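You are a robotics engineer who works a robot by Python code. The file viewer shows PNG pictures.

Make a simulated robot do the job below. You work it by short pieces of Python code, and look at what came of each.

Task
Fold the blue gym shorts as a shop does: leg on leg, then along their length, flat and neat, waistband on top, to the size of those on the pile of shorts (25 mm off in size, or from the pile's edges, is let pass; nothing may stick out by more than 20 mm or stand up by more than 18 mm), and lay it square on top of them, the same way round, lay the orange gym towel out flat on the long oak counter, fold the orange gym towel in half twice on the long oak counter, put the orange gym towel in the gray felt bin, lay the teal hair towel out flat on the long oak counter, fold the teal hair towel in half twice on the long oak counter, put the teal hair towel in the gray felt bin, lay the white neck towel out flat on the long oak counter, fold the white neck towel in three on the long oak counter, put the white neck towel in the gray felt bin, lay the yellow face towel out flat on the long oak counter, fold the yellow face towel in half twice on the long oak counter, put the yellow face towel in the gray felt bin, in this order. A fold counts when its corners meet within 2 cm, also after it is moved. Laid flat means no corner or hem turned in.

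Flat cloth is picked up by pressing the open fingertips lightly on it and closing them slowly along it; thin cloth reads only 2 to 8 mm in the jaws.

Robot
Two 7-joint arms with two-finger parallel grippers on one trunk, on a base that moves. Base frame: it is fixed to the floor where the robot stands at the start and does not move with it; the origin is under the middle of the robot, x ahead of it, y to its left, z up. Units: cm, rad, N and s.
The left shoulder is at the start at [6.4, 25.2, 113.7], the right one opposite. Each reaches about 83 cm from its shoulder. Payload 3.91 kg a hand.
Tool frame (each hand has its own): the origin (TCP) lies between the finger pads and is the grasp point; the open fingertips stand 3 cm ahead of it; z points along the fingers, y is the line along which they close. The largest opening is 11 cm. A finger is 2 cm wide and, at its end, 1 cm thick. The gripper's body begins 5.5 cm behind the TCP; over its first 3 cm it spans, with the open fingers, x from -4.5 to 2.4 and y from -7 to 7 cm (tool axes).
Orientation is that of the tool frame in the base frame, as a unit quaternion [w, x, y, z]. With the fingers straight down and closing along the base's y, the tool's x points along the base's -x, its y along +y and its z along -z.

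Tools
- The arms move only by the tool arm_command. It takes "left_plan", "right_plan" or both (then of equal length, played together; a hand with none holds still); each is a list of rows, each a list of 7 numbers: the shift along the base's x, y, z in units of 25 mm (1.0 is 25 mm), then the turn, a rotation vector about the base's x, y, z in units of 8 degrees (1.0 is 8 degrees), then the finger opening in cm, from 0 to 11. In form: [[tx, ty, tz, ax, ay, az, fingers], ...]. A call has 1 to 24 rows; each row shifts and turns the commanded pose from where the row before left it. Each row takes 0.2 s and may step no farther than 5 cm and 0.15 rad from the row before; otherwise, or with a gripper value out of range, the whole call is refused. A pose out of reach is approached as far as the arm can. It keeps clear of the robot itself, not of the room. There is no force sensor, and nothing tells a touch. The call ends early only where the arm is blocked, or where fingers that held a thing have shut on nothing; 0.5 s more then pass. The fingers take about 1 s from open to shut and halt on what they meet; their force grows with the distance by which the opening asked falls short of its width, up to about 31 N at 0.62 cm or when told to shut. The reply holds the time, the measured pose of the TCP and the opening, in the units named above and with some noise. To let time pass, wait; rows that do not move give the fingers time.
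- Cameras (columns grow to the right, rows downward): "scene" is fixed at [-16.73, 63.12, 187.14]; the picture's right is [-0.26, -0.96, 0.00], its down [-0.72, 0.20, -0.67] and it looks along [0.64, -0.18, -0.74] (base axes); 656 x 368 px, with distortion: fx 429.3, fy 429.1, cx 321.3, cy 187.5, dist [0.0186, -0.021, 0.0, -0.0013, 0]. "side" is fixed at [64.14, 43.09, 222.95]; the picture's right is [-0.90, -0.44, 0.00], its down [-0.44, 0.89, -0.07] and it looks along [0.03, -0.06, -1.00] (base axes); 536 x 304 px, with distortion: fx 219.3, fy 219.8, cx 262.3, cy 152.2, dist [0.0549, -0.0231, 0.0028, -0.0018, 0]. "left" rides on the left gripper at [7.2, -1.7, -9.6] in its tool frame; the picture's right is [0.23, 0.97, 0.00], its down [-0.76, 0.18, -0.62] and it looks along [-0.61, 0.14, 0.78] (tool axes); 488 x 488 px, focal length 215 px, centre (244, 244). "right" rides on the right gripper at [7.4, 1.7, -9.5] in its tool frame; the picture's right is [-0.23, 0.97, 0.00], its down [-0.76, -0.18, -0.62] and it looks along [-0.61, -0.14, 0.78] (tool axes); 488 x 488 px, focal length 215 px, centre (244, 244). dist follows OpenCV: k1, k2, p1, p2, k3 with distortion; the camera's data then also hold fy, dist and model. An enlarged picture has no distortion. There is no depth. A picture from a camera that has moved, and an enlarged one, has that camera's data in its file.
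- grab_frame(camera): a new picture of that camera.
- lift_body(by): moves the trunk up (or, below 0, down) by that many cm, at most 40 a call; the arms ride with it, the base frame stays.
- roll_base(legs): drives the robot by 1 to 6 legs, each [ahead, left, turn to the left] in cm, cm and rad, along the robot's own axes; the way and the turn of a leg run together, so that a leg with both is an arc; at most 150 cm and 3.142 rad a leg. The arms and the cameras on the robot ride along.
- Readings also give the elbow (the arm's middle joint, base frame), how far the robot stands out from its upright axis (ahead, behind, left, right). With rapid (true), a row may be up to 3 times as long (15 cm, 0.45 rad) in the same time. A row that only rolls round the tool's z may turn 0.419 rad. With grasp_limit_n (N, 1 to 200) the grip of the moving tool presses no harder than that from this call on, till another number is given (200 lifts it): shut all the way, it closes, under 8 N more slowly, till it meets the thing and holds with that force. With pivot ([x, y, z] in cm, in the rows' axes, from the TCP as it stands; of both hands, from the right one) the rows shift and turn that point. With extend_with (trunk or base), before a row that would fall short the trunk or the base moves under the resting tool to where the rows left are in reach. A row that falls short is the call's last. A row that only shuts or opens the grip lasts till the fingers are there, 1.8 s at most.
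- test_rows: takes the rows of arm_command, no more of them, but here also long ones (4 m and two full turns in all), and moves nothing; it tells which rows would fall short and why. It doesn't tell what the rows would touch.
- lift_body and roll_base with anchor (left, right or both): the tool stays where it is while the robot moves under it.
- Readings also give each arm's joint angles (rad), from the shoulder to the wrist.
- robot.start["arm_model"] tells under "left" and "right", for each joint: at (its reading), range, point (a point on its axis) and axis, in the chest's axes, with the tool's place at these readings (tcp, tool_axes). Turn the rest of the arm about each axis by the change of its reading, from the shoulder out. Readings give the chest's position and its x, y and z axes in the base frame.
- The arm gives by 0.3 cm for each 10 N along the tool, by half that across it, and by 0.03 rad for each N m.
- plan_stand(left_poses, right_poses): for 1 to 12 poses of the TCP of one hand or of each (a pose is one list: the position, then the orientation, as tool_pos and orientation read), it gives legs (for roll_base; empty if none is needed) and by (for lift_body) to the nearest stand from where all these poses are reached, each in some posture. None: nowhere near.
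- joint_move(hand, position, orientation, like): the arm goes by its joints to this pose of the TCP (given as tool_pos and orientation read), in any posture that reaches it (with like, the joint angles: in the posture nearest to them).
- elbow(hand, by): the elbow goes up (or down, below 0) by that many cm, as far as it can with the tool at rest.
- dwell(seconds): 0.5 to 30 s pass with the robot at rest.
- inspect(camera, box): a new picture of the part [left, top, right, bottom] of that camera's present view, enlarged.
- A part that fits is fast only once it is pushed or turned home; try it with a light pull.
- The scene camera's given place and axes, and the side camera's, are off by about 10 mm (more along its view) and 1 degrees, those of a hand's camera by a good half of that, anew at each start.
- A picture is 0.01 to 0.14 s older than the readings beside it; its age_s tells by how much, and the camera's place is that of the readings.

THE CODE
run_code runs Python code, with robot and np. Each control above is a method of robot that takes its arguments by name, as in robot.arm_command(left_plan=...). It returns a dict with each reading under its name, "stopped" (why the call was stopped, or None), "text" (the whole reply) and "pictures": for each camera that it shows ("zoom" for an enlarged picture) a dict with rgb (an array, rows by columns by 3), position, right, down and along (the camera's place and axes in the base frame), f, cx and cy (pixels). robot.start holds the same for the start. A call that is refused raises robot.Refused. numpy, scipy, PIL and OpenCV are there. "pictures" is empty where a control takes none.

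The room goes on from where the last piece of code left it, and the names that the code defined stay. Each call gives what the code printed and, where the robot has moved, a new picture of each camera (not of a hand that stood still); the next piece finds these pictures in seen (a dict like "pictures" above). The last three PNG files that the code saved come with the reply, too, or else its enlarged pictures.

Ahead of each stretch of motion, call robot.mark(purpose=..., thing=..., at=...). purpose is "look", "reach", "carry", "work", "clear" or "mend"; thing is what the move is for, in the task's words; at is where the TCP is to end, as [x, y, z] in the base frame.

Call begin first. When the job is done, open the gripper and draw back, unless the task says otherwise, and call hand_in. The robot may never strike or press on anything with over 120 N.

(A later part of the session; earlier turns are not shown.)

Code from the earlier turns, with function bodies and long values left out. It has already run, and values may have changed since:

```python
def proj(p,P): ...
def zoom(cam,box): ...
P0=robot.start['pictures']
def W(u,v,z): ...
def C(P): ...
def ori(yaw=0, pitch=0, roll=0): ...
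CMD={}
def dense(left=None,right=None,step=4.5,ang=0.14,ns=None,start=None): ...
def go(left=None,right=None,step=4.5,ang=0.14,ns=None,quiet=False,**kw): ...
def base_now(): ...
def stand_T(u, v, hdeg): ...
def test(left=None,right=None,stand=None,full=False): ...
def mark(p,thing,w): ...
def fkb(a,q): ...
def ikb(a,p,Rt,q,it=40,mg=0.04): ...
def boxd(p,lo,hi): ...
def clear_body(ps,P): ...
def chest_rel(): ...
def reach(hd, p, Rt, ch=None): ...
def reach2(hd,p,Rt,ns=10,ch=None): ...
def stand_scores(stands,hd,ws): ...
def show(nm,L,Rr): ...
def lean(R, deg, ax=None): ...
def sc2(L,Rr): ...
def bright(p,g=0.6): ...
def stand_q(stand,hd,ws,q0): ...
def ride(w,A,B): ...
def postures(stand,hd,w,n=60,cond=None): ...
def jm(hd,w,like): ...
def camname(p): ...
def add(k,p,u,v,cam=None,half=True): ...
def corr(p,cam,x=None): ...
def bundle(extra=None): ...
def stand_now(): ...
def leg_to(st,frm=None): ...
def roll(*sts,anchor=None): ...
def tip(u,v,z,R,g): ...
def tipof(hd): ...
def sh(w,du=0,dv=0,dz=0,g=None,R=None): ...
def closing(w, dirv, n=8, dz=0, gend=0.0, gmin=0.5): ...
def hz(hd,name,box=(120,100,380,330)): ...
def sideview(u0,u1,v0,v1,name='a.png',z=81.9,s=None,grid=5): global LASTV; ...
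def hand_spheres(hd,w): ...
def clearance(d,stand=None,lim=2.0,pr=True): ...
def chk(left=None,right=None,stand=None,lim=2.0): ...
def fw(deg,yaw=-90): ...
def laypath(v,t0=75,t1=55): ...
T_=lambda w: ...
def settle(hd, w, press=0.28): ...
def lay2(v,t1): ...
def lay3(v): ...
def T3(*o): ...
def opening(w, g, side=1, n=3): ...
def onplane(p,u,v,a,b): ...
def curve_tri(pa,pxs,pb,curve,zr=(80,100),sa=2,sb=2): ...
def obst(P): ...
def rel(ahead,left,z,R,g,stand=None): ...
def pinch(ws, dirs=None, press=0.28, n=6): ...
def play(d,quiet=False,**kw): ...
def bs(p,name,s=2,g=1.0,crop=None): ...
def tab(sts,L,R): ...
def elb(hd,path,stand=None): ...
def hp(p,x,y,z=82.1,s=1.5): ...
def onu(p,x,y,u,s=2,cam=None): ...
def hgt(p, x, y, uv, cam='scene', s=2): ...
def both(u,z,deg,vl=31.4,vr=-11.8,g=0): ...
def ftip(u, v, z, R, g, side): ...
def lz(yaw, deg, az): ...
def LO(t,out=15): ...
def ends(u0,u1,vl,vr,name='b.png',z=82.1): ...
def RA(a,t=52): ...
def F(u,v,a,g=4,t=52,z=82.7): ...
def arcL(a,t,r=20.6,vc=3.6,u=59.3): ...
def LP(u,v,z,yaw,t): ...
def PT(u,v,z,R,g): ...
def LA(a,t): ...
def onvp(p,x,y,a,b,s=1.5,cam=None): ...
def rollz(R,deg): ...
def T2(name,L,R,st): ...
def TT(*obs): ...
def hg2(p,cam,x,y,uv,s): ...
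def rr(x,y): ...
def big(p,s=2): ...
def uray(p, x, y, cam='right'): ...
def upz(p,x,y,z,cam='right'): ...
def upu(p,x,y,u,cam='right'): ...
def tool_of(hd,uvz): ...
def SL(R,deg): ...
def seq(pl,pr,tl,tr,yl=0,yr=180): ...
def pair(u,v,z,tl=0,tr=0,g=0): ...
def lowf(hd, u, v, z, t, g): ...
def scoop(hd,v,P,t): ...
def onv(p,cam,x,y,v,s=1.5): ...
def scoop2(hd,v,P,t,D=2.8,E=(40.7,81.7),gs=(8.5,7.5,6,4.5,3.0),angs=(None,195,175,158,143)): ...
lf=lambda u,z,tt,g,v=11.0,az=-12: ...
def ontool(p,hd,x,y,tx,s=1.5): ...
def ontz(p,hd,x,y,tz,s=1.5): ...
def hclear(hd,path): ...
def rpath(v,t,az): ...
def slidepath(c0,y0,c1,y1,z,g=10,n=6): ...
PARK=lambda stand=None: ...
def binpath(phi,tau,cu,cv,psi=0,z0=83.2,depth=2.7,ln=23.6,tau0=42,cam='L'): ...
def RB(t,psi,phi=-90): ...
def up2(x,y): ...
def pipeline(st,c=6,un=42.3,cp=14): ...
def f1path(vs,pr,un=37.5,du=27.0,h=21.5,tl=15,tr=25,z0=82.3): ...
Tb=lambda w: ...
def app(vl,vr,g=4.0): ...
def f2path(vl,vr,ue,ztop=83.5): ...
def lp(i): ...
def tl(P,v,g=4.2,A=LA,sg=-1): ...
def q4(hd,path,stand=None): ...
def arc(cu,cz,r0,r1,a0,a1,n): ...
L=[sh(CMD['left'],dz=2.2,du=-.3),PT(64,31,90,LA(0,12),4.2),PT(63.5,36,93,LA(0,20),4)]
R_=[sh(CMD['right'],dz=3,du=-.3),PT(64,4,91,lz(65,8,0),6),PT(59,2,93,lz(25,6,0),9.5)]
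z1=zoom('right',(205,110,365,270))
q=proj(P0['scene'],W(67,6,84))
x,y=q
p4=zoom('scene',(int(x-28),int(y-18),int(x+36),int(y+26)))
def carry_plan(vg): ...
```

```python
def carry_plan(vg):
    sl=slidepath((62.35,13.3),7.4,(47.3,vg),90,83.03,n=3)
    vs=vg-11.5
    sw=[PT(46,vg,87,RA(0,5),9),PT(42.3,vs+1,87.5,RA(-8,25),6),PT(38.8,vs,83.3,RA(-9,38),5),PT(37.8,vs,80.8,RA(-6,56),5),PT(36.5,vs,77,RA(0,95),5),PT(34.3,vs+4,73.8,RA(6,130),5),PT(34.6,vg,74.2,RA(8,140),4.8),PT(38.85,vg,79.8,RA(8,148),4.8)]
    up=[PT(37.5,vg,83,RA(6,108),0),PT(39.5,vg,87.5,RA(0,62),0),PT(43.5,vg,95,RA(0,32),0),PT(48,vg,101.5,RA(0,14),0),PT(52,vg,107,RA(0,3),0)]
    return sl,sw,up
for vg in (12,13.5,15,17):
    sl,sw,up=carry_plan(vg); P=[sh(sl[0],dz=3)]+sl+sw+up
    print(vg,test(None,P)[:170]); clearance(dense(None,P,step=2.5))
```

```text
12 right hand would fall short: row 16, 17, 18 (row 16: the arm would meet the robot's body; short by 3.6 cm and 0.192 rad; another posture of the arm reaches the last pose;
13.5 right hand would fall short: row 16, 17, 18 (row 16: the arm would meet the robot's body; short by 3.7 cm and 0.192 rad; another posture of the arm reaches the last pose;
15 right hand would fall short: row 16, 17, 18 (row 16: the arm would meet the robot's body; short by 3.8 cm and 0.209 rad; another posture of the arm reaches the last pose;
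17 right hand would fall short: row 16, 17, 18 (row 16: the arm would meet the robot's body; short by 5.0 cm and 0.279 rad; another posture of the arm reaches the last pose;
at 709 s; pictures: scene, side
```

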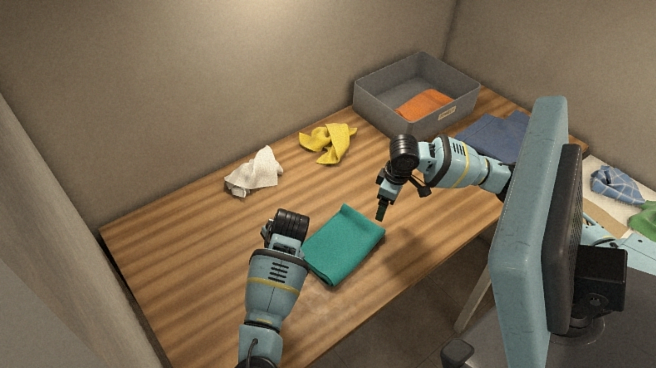

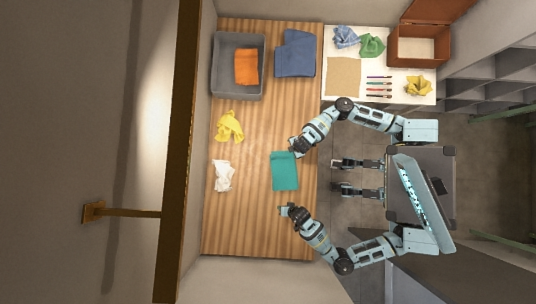

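```python
ups={'a':lambda v:[PT(37.8,v,82.5,RA(6,108),0),PT(39.5,v,84.8,RA(4,66),0),PT(42,v,88.5,RA(4,38),0),PT(46,v,97,RA(0,18),0),PT(52,v,107,RA(0,3),0)],
'b':lambda v:[PT(37.5,v,83,RA(10,108),0),PT(39.5,v,86,RA(12,64),0),PT(43.5,v,92,RA(12,32),0),PT(48,v,101.5,RA(0,14),0),PT(52,v,107,RA(0,3),0)]}
for vg in (12,13.5):
  for k,f in ups.items():
    sl,sw,up=carry_plan(vg); P=[sh(sl[0],dz=3)]+sl+sw+f(vg)
    print(vg,k,test(None,P)[:170])
```

```text
12 a every row is in reach
12 b every row is in reach
13.5 a right hand would fall short: row 17, 18 (row 17: the arm would meet the robot's body; short by 9.5 cm and 0.332 rad; another posture of the arm reaches the last pose; wit
13.5 b every row is in reach
at 709 s; pictures: scene, side
```

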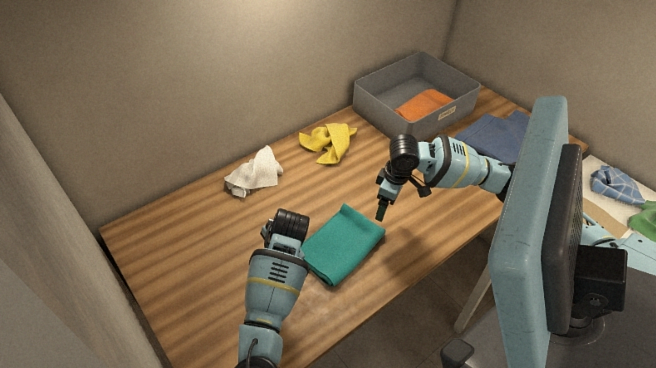

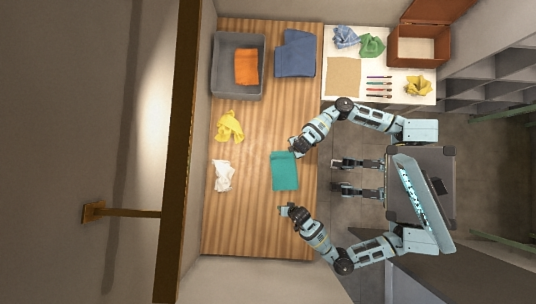

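```python
Rb=ori(7,20)
P=[tip(65,9,89,ori(12,16),4),tip(68.3,11.4,86,Rb,2),tip(68.5,11.3,84.45,Rb,2),tip(69,7.0,84.3,Rb,2),tip(69.1,6.2,85.3,Rb,2),tip(66,9,89,ori(7,10),5)]
if chk(None,P):
    mark('work','teal hair towel',P[3]); go(None,P,step=[4,3,1.5,1.0,1.2,3])
    sideview(46,76,-4,34,'a.png',z=83,grid=2)
    pr_=hz('right','b.png',(100,100,400,400))
    q=proj(P0['scene'],W(62,14,83)); x,y=q
    p4=zoom('scene',(int(x-55),int(y-40),int(x+55),int(y+40))); bs(p4,'c.png',1.5,1.4)
```

```text
t 713.2 right uvz [65.51  8.96 92.2 ] g 5.04 err [0.03 0.03 0.1 ] elbow [ 38.  -9. 107.]
at 713 s; pictures: scene, right, side, a.png, b.png, c.png
```

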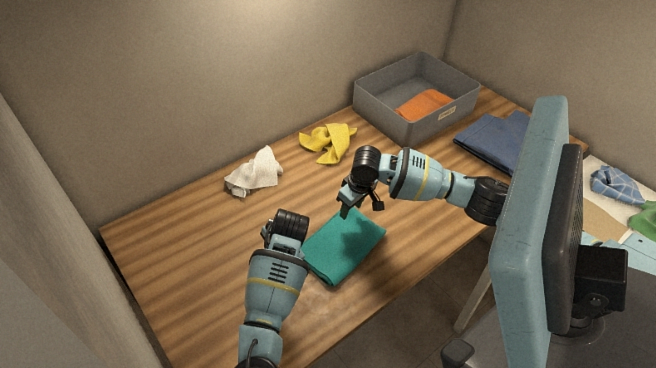

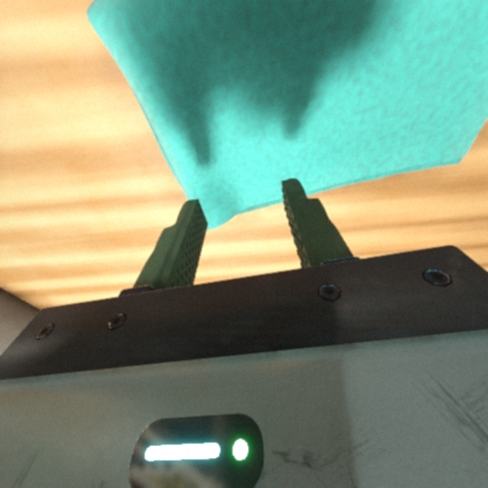

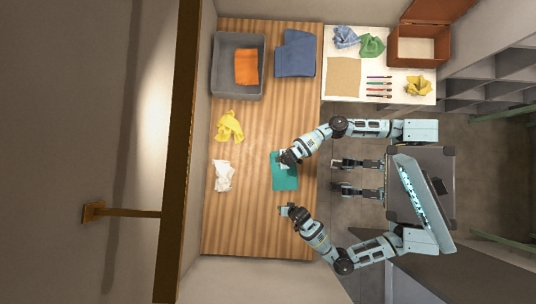

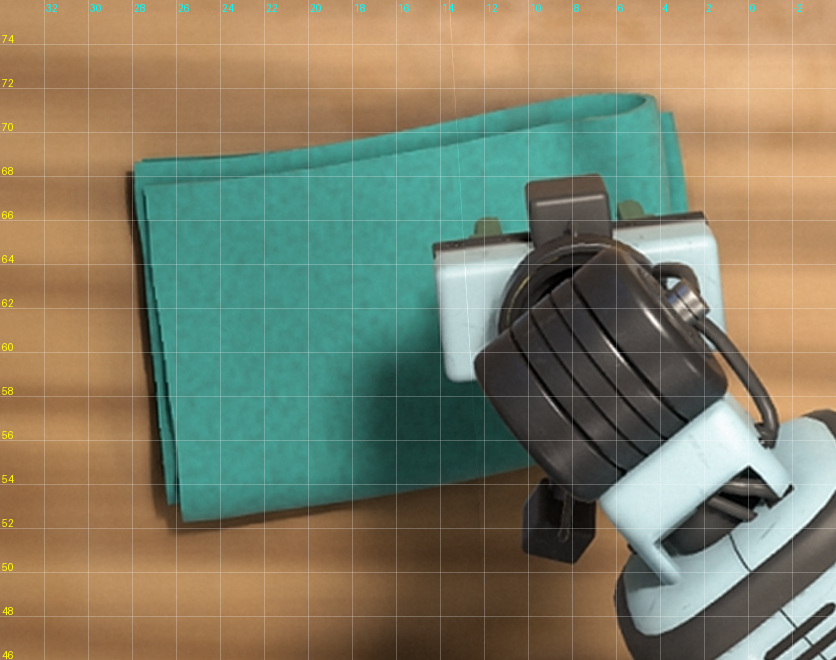

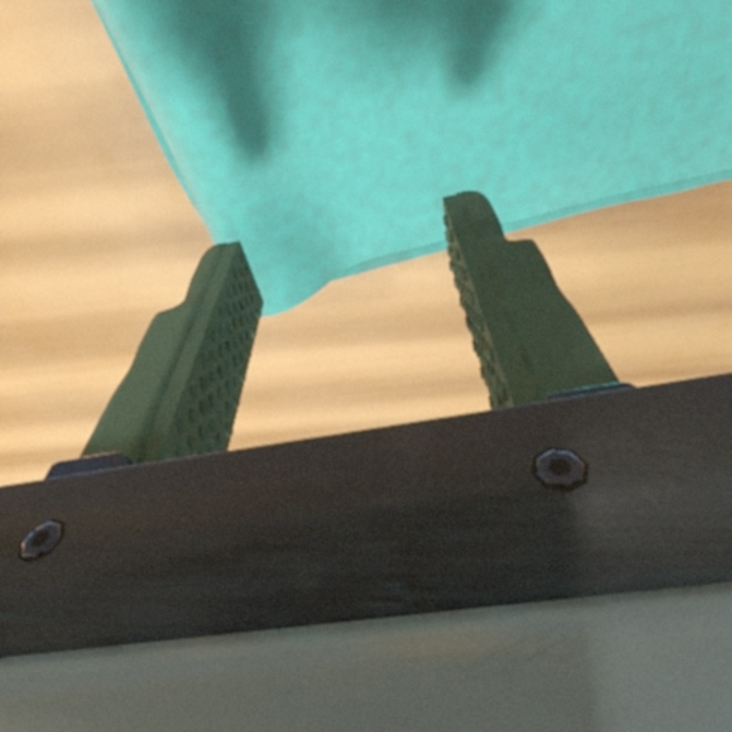

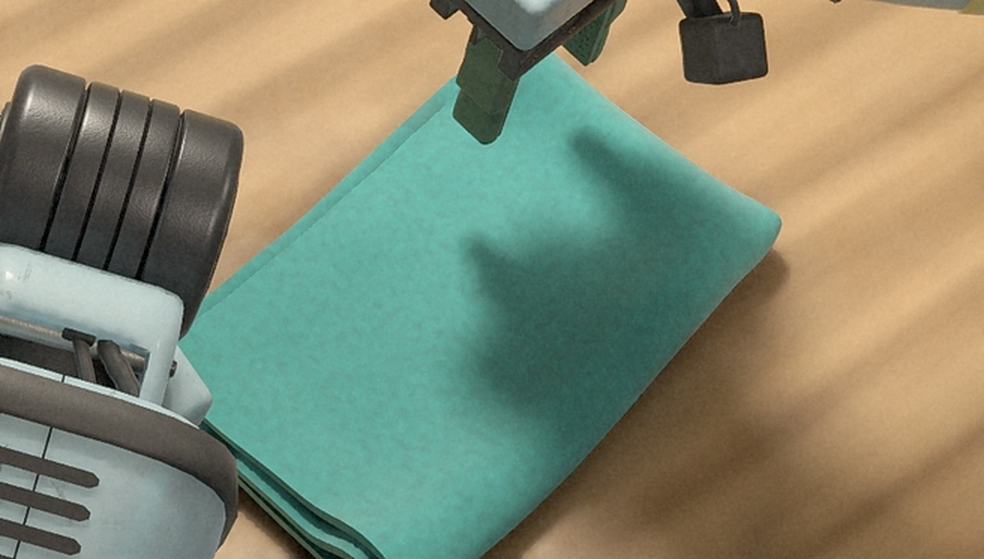

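```python
w0=PT(62.45,12.6,83.05,ori(7.4,0),10)
P=[PT(62.6,12.4,86,ori(7.4,2),10),PT(62.45,12.6,84,ori(7.4,0),10),w0]
if chk(None,P):
    mark('reach','teal hair towel',w0); go(None,P,step=[3,2,0.6]); print(tipof('right'))
```

```text
t 714.7 right uvz [62.46 12.65 86.34] g 9.96 err [0.01 0.05 0.29] elbow [ 37.  -5. 105.]
[62.46 12.66 83.34]
at 715 s; pictures: scene, right, side
```

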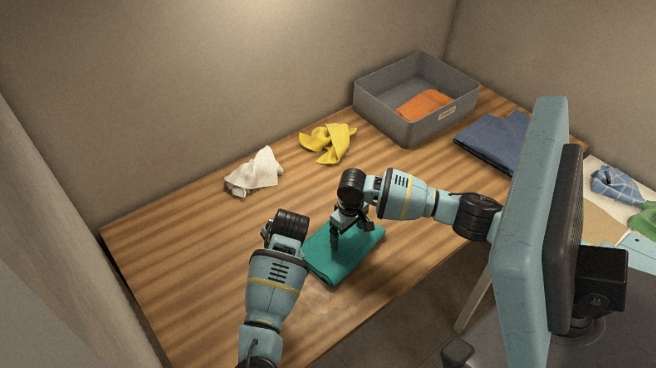

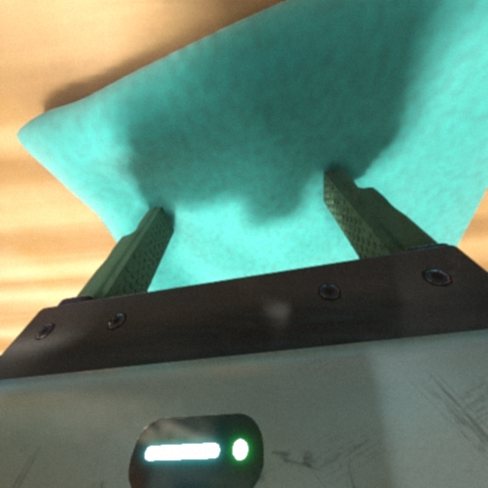

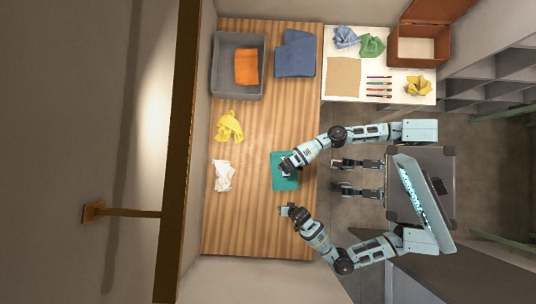

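```python
sl=slidepath((62.45,12.6),7.4,(48.0,12),90.5,83.0,n=7)
if chk(None,sl[1:]):
    mark('carry','teal hair towel',sl[-1]); go(None,sl[1:6],step=1.5,ang=0.07)
    sideview(34,76,-6,32,'a.png',z=83,grid=2); print(tipof('right'))
    q=proj(P0['scene'],W(52,13,83)); x,y=q
    p4=zoom('scene',(int(x-60),int(y-45),int(x+60),int(y+45))); bs(p4,'c.png',1.5,1.4)
```

```text
t 719.9 right uvz [54.1  12.25 86.24] g 9.95 err [0.09 0.08 0.24] elbow [ 36. -13. 104.]
[54.12 12.26 83.24]
at 720 s; pictures: scene, right, side, a.png, c.png
```

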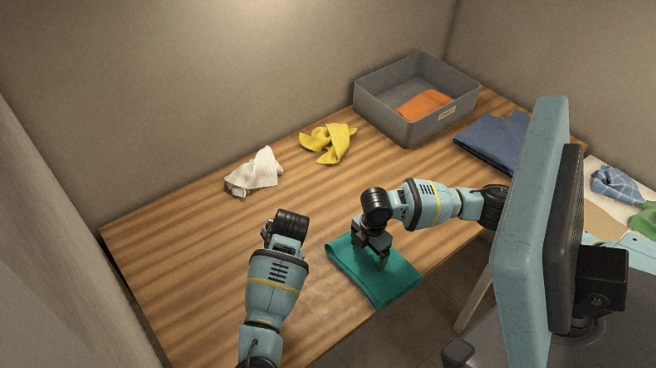

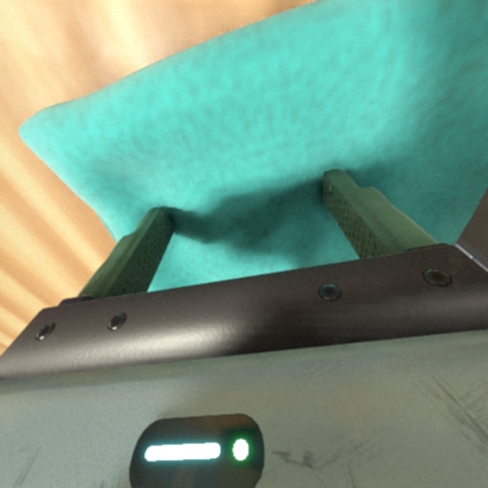

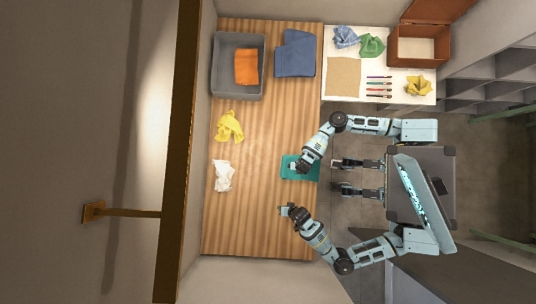

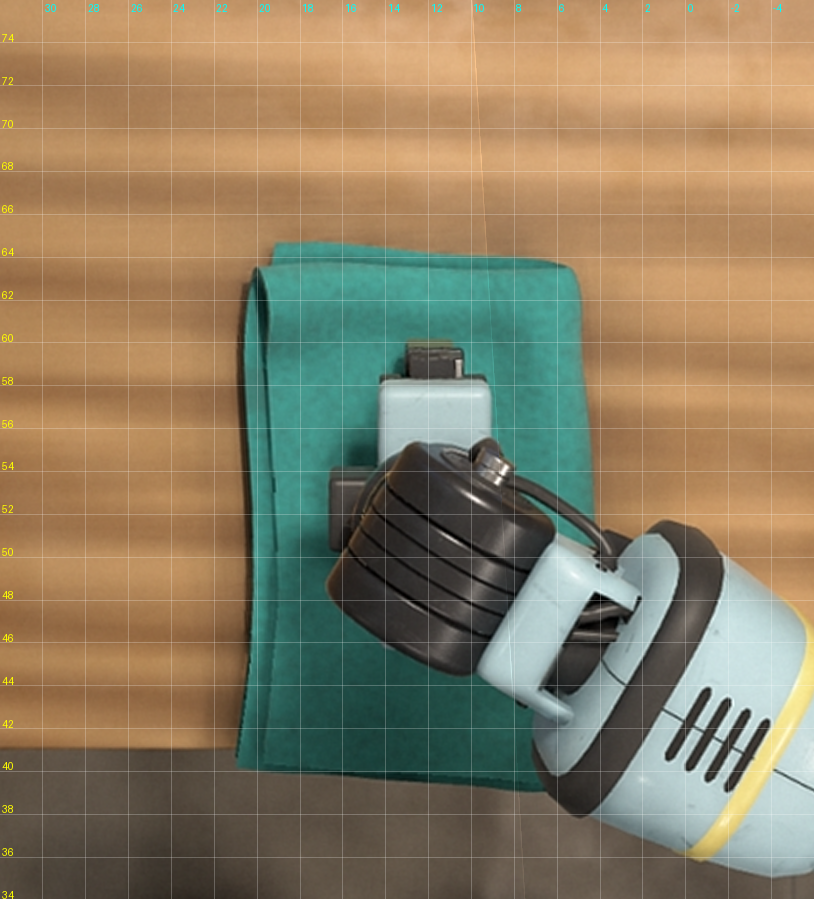

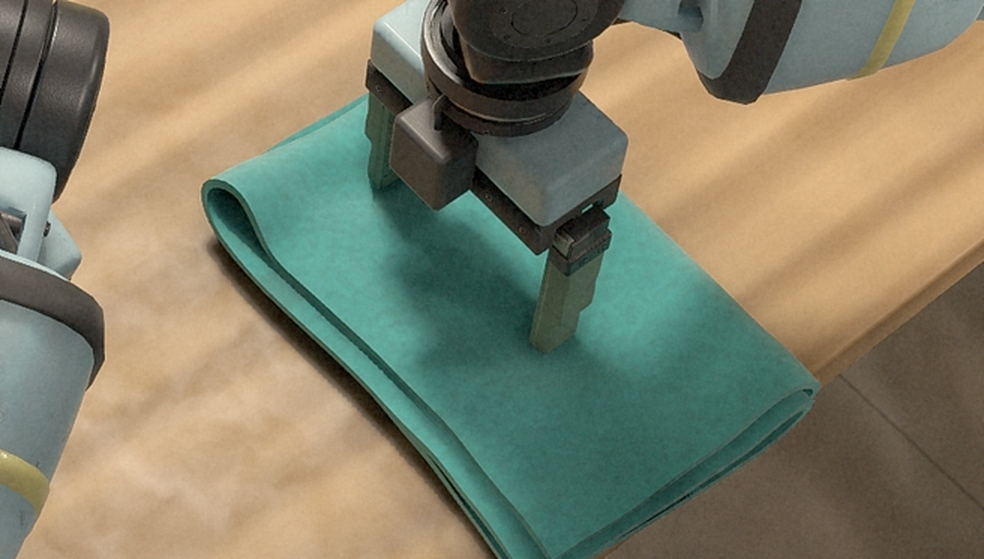

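```python
vg=12.4; vs=0.4
go(None,sl[6:],step=1.5,ang=0.07)
sw=[PT(47.8,12,86.5,RA(0,2),9.5),PT(42.3,vs+1.5,88,RA(-8,25),6),PT(38.8,vs,83.3,RA(-9,38),5),PT(37.8,vs,80.8,RA(-6,56),5),PT(36.5,vs,77,RA(0,95),5),PT(34.3,vs+3,73.6,RA(6,128),5),PT(33.8,vg,73.5,RA(8,136),5)]
if chk(None,sw):
    mark('reach','teal hair towel',PT(38.85,vg,79.8,RA(8,148),4.8)); go(None,sw[:5],step=[2,4,3,3,3])
    sideview(28,66,-6,32,'a.png',z=82,grid=2)
    pr_=hz('right','b.png',(60,60,400,400))
    q=proj(P0['scene'],W(42,13,81)); x,y=q
    p4=zoom('scene',(int(x-60),int(y-45),int(x+60),int(y+45))); bs(p4,'c.png',1.5,1.4)
```

```text
t 721.6 right uvz [48.11 12.07 86.27] g 9.95 err [0.11 0.07 0.27] elbow [ 35. -16. 102.]
t 725.6 right uvz [33.6   0.42 76.9 ] g 5.05 err [0.09 0.02 0.16] elbow [ 19. -26.  90.]
at 726 s; pictures: scene, right, side, a.png, b.png, c.png
```

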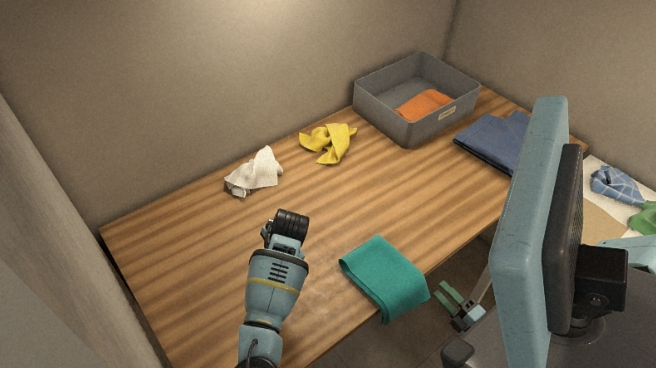

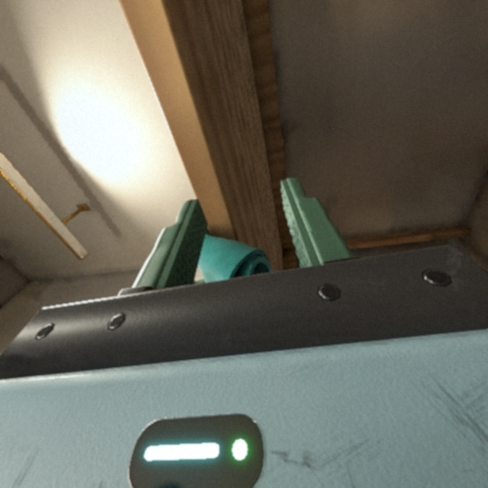

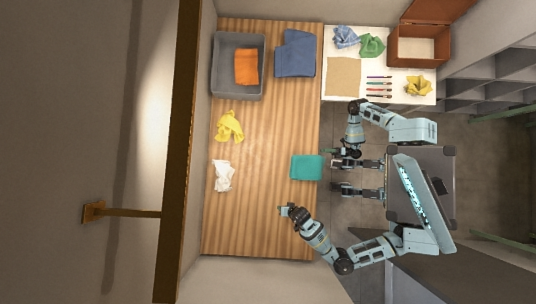

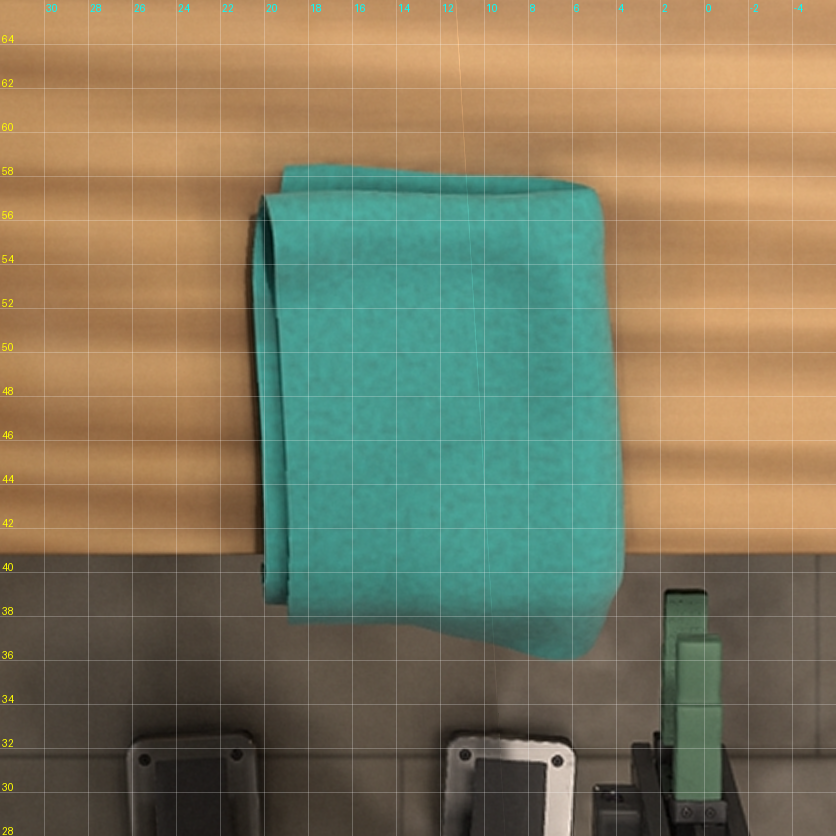

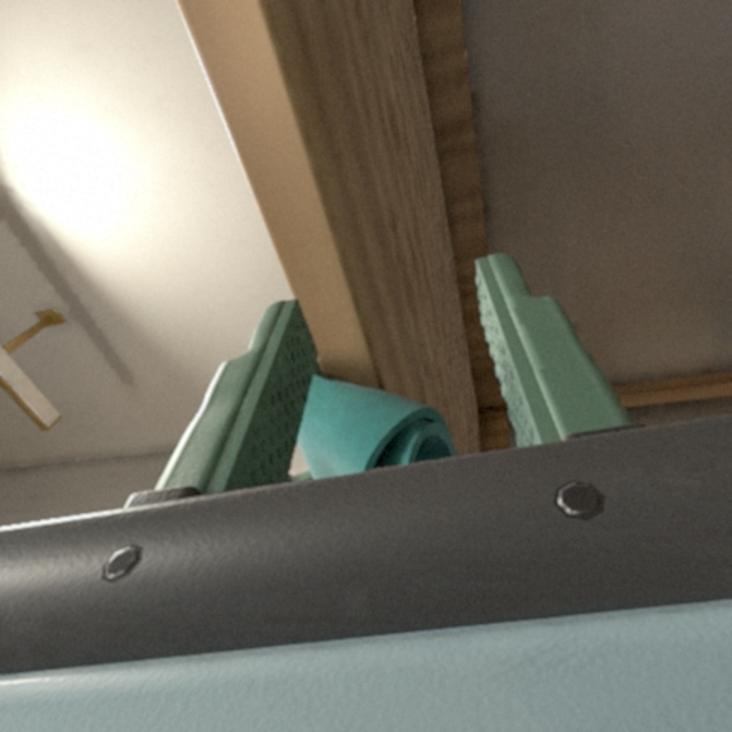

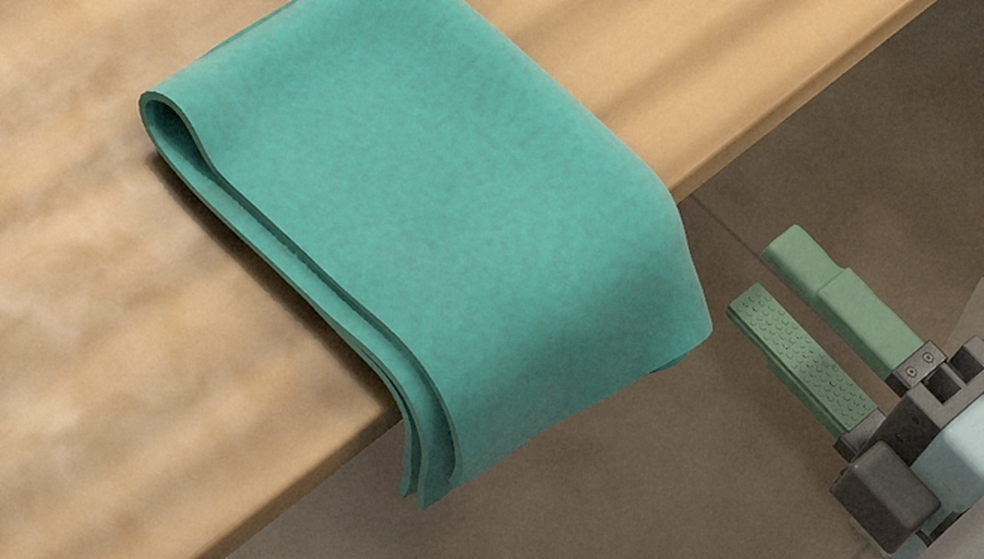

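```python
P=[PT(34.3,vs+3,73.6,RA(6,126),5),PT(34.6,11.8,73.2,RA(8,142),5)]
if chk(None,P):
    go(None,P,step=3)
    z1=zoom('right',(130,90,360,320)); bs(z1,'b.png',1.8,1.5)
    q=proj(P0['scene'],W(39,15,78)); x,y=q
    p4=zoom('scene',(int(x-40),int(y-28),int(x+40),int(y+30))); bs(p4,'c.png',1.5,1.6)
```

```text
t 727.6 right uvz [32.83 11.55 70.95] g 5.05 err [0.06 0.01 0.11] elbow [13. -6. 81.]
at 728 s; pictures: scene, right, side, b.png, c.png
```

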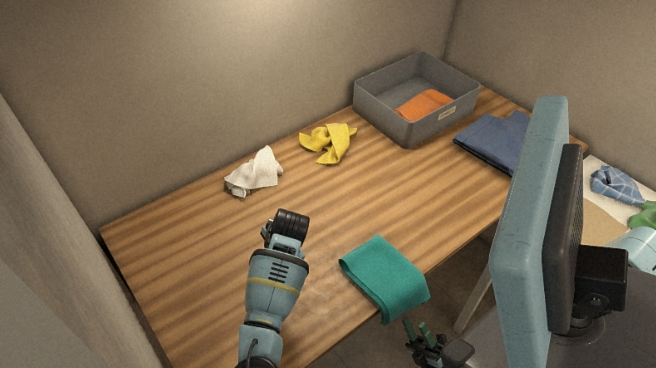

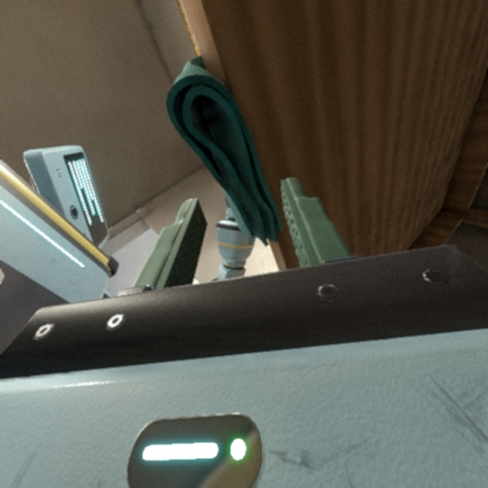

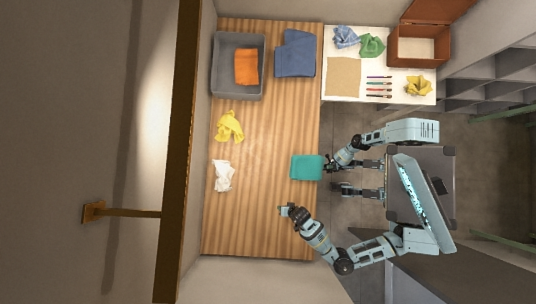

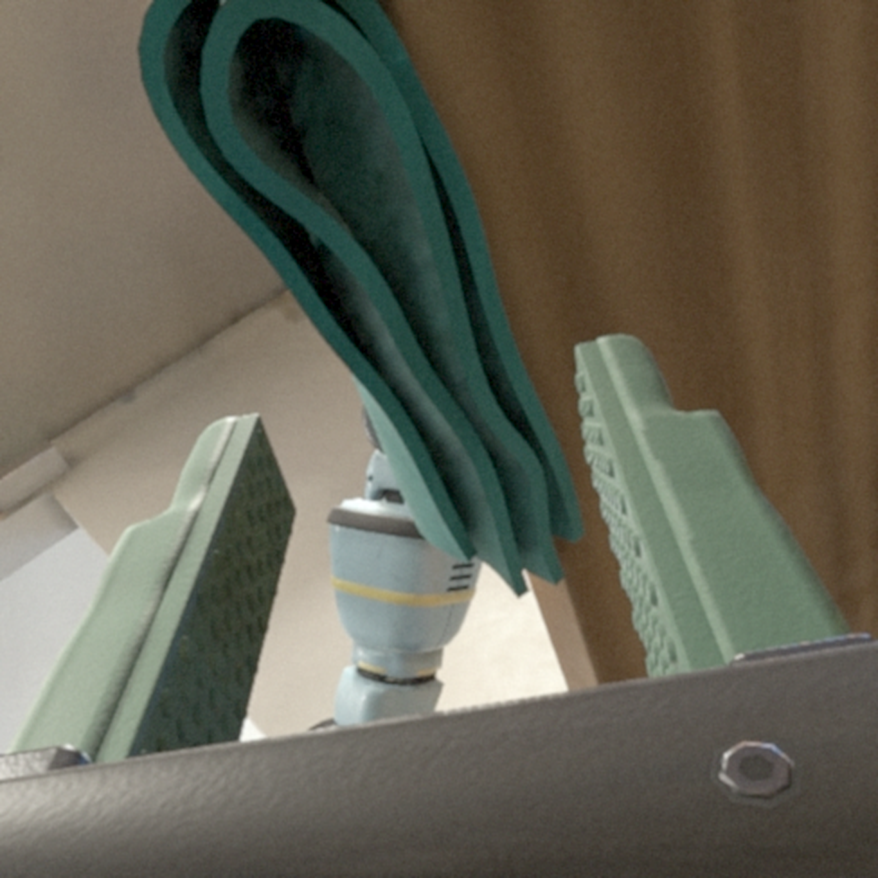

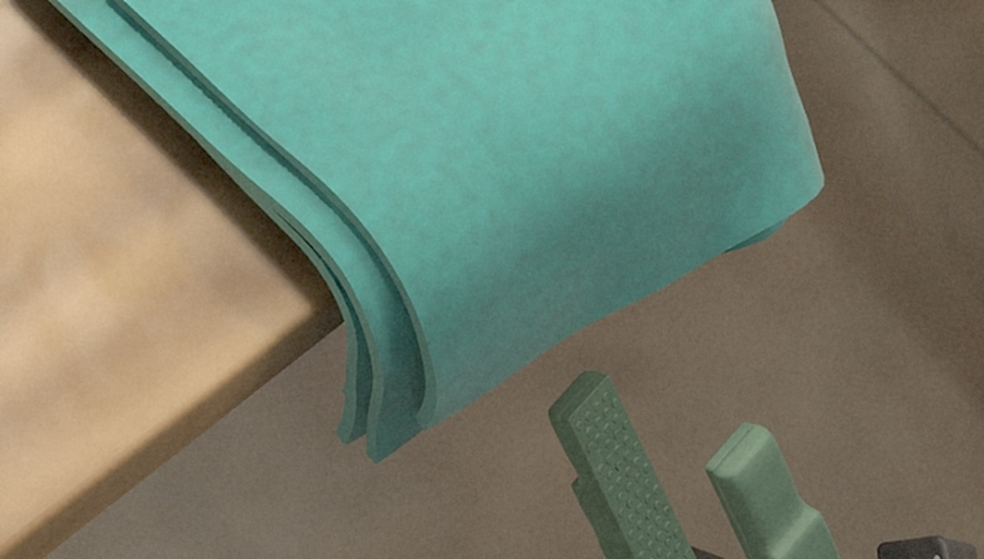

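```python
print('nB',TT((z1,'right',468,558,1.8),(p4,'scene',422,428,1.5)))
print('nA',TT((z1,'right',522,595,1.8),(p4,'scene',376,461,1.5)))
print('fA',TT((z1,'right',558,582,1.8),(p4,'scene',345,442,1.5)))
for v in (18.5,19,19.5): print('fB',onv(z1,'right',575,540,v,1.8))
for (x,y) in ((250,235),(290,295),(340,355),(365,395)): print('top edge',[onv(z1,'right',x,y,v,1.8).tolist() for v in (11,12,13)])
for (x,y) in ((470,195),(495,280),(520,365),(555,450)): print('bot edge',[onv(z1,'right',x,y,v,1.8).tolist() for v in (11,12,13)])
for (x,y) in ((640,298),(580,332),(700,266)): print('scene top',[onv(p4,'scene',x,y,v,1.5).tolist() for v in (11,12,13)])
```

```text
nB (array([37.1, 19.1, 78.7]), 0.05)
nA (array([37.5, 20.2, 77.4]), 0.03)
fA (array([38.5, 20.4, 77. ]), 0.01)
fB [38.8 18.5 76. ]
fB [39.1 19.  76.5]
fB [39.5 19.5 76.9]
top edge [[38.6, 11.0, 86.6], [40.0, 12.0, 90.2], [41.5, 13.0, 93.9]]
top edge [[36.6, 11.0, 80.8], [37.7, 12.0, 83.6], [38.9, 13.0, 86.4]]
top edge [[35.4, 11.0, 76.7], [36.3, 12.0, 78.9], [37.2, 13.0, 81.0]]
top edge [[34.7, 11.0, 74.8], [35.5, 12.0, 76.7], [36.3, 13.0, 78.6]]
bot edge [[41.5, 11.0, 79.7], [43.3, 12.0, 82.3], [45.2, 13.0, 84.9]]
bot edge [[38.4, 11.0, 75.4], [39.8, 12.0, 77.4], [41.2, 13.0, 79.3]]
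bot edge [[36.4, 11.0, 72.6], [37.5, 12.0, 74.1], [38.5, 13.0, 75.6]]
bot edge [[35.0, 11.0, 70.4], [35.8, 12.0, 71.6], [36.7, 13.0, 72.8]]
scene top [[36.4, 11.0, 77.3], [35.9, 12.0, 79.3], [35.4, 13.0, 81.4]]
scene top [[37.9, 11.0, 72.9], [37.3, 12.0, 75.0], [36.8, 13.0, 77.1]]
scene top [[35.1, 11.0, 81.3], [34.6, 12.0, 83.3], [34.1, 13.0, 85.3]]
at 728 s; pictures: none, as the robot has not moved
```

```python
Rg=RA(8,150)
P=[PT(35.9,12.3,74.8,RA(8,149),5.3),PT(37.3,12.5,77.3,Rg,5.3),PT(38.8,12.7,79.9,Rg,5.3)]
if chk(None,P):
    go(None,P,step=1.5)
    z1=zoom('right',(130,70,360,300)); bs(z1,'b.png',1.6,1.5)
    p4=zoom('scene',(int(x-40),int(y-28),int(x+40),int(y+30))) if False else None
    q=proj(P0['scene'],W(39,15,78)); x,y=q
    p4=zoom('scene',(int(x-40),int(y-28),int(x+40),int(y+30))); bs(p4,'c.png',1.5,1.6)
```

```text
t 729.4 right uvz [37.4  12.48 77.51] g 5.35 err [ 0.08 -0.01  0.21] elbow [14. -7. 81.]
at 729 s; pictures: scene, right, side, b.png, c.png
```

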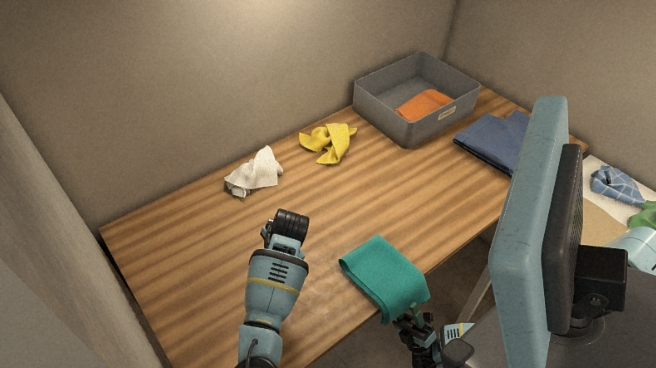

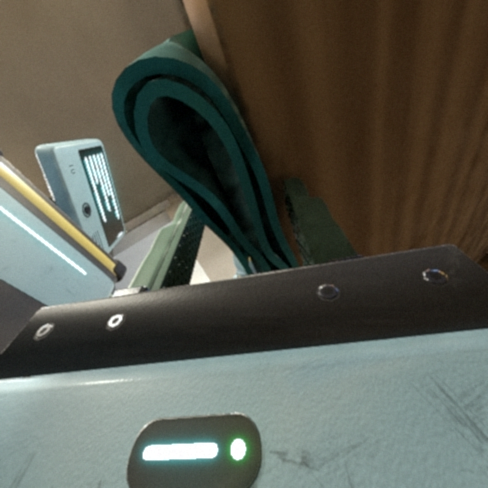

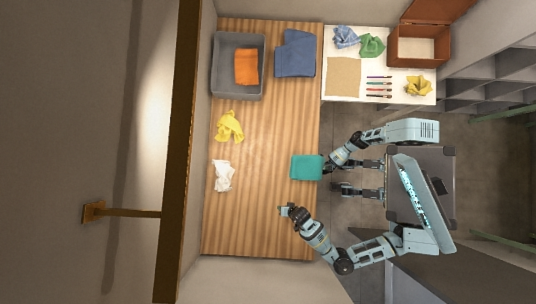

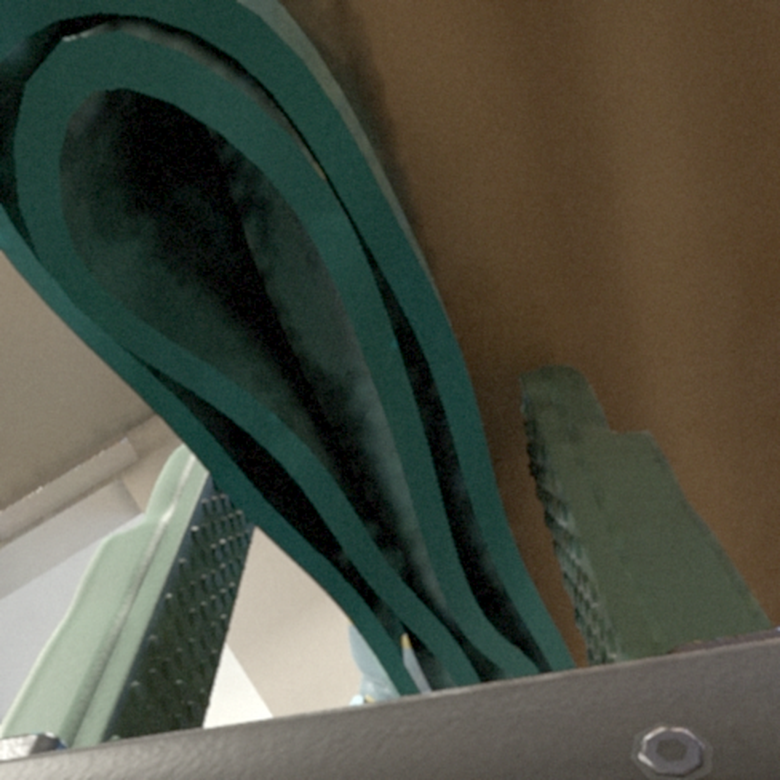

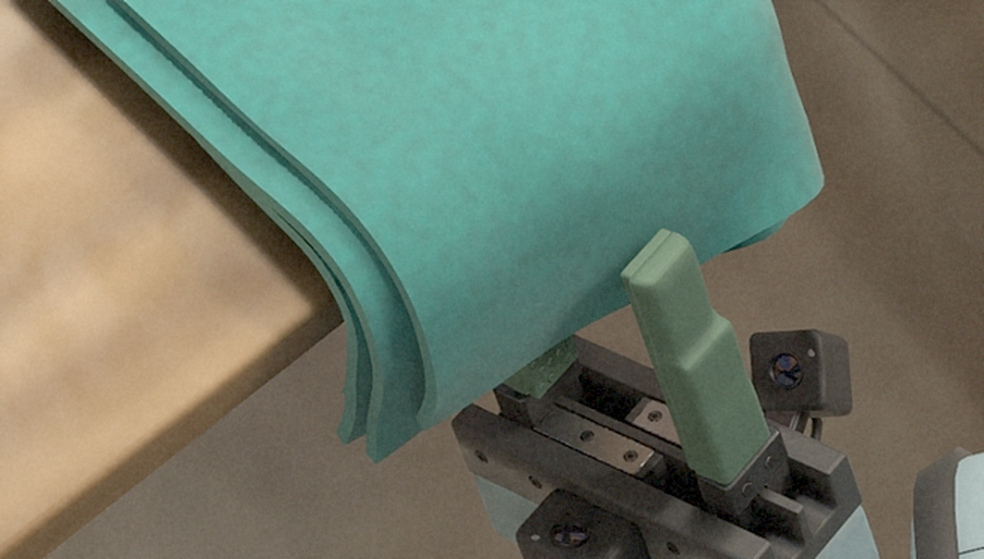

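```python
P=[PT(38.6,12.7,80.1,Rg,4.2),PT(38.35,12.7,80.3,Rg,2.9),PT(38.2,12.7,80.4,RA(8,149),1.6),PT(38.2,12.7,80.4,RA(8,149),0)]
go(None,P,ns=[1,1,1,1])
z1=zoom('right',(130,70,360,300)); bs(z1,'b.png',1.6,1.5)
p4=zoom('scene',(int(x-40),int(y-28),int(x+40),int(y+30))); bs(p4,'c.png',1.5,1.6)
sideview(76,114,-70,-24,'a.png',z=84,grid=2)
```

```text
t 731.1 right uvz [36.74 12.53 78.  ] g 1.02 err [0.07 0.05 0.17] elbow [13. -8. 81.]
at 731 s; pictures: scene, right, side, b.png, c.png, a.png
```

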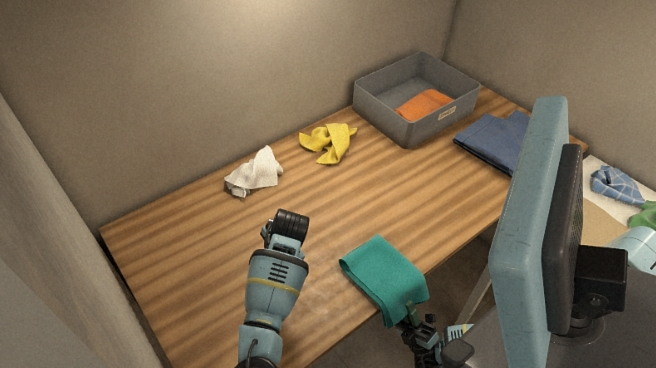

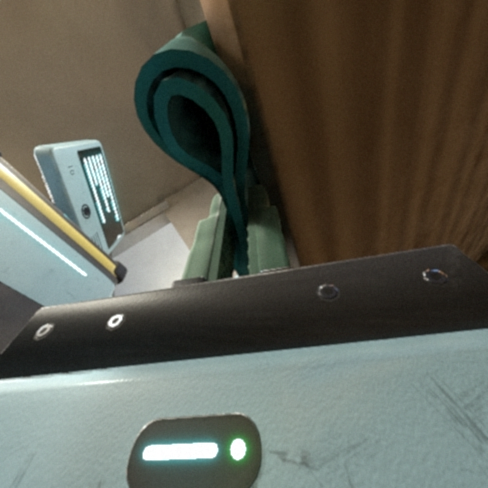

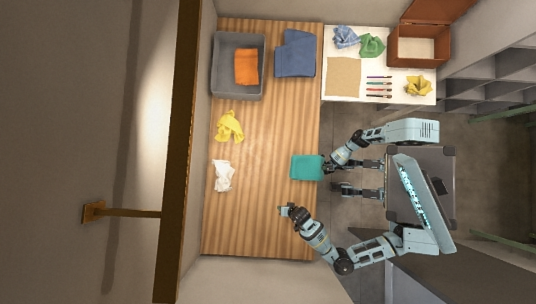

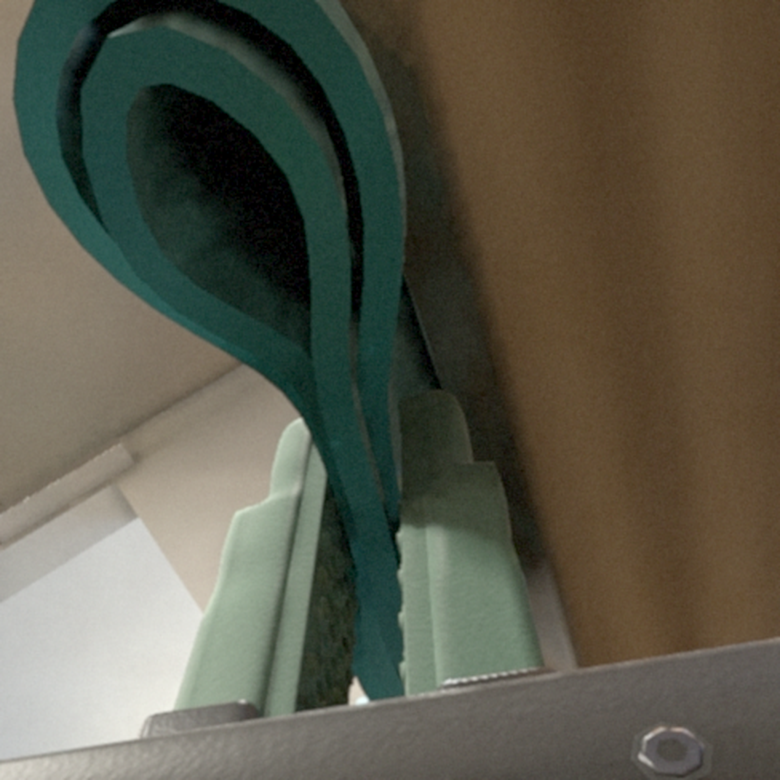

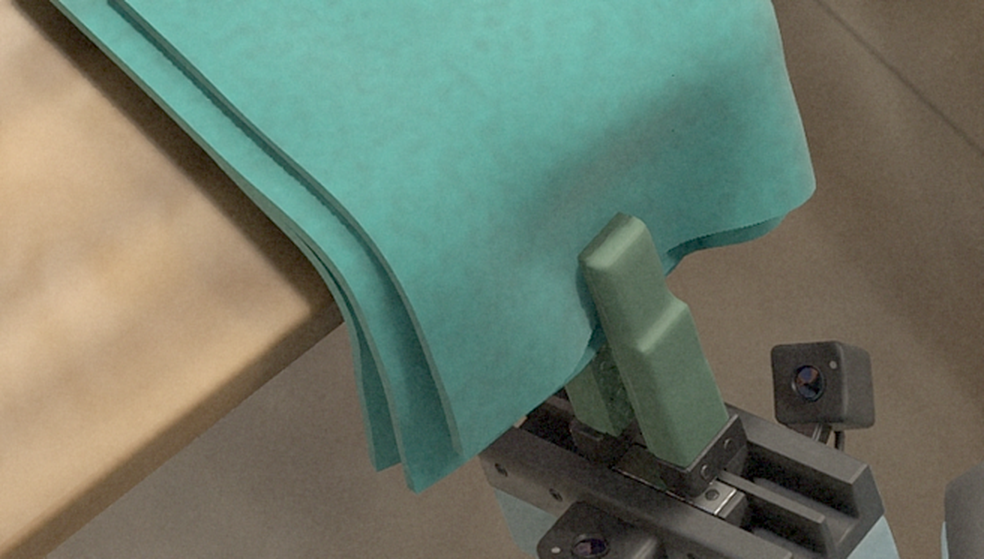

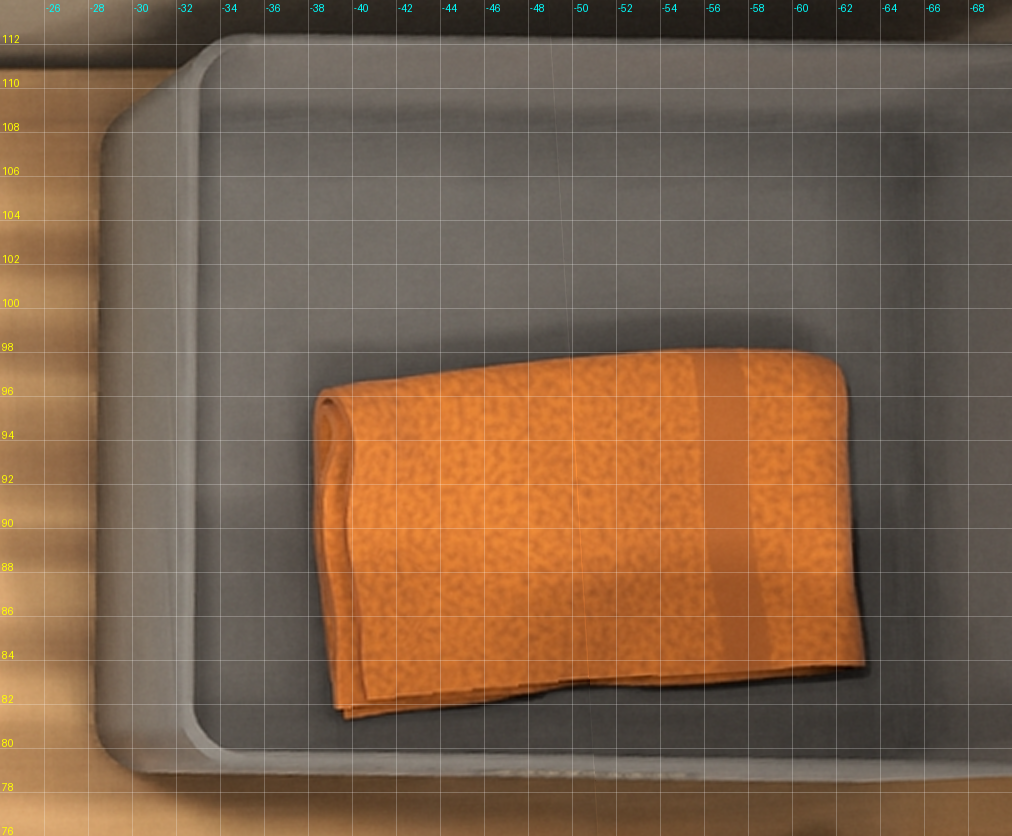

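```python
up=ups['b'](12.7); up[-1]=PT(52,12.3,108,RA(0,3),0)
stB=(22,-6,14)
def binlay(u,dz,v0=-62.3):
    d=v0+62.3
    return [PT(80,-6,117.5,lz(125,14,-20),0),PT(88,-40,119,lz(165,28,-65),0),PT(u,-57+d,114,RB(22,10,-104),0),PT(u,-62.0+d,106.5+dz,RB(19,8,-104),0),PT(u,-61.6+d,103.2+dz,RB(19,8,-104),0),PT(u,-59+d,102+dz,RB(21,7,-101),0),PT(u,-52+d,95+dz,RB(26,5,-95),0),PT(u,-45+d,88+dz,RB(23,3,-92),0),PT(u,-42.6+d,84.7+dz,RB(21,2,-90),0)]
if chk(None,up):
    mark('carry','teal hair towel',PT(90,-42.6,87,RB(21,2,-90),0)); go(None,up,step=[2,2.5,3,3,3])
    q=proj(P0['scene'],W(52,12,97)); x,y=q
    p4=zoom('scene',(int(x-55),int(y-45),int(x+55),int(y+45))); bs(p4,'c.png',1.3,1.5)
    for u in (89,90.5,92):
        P=binlay(u,2.4); print(u,test(None,P,stand=stB)[:200],hclear('right',dense(None,P,step=2,start={'right':P[0]})['right']))
```

```text
t 737.4 right uvz [ 51.97  12.34 111.18] g 1.00 err [0.13 0.04 0.18] elbow [ 37. -13. 119.]
89 every row is in reach (2.4, 'body', 47)
90.5 right hand would fall short: row 4 (row 4: joint 7 at its end (1 is at the shoulder); short by 1.8 cm and 0.017 rad; another posture of the arm reaches the last pose; wit (2.4, 'body', 47)
92 right hand would fall short: row 4, 5 (row 4: joint 7 at its end (1 is at the shoulder); short by 6.0 cm and 0.052 rad; another posture of the arm reaches the last pose;  (2.4, 'body', 48)
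at 738 s; pictures: scene, right, side, c.png
```

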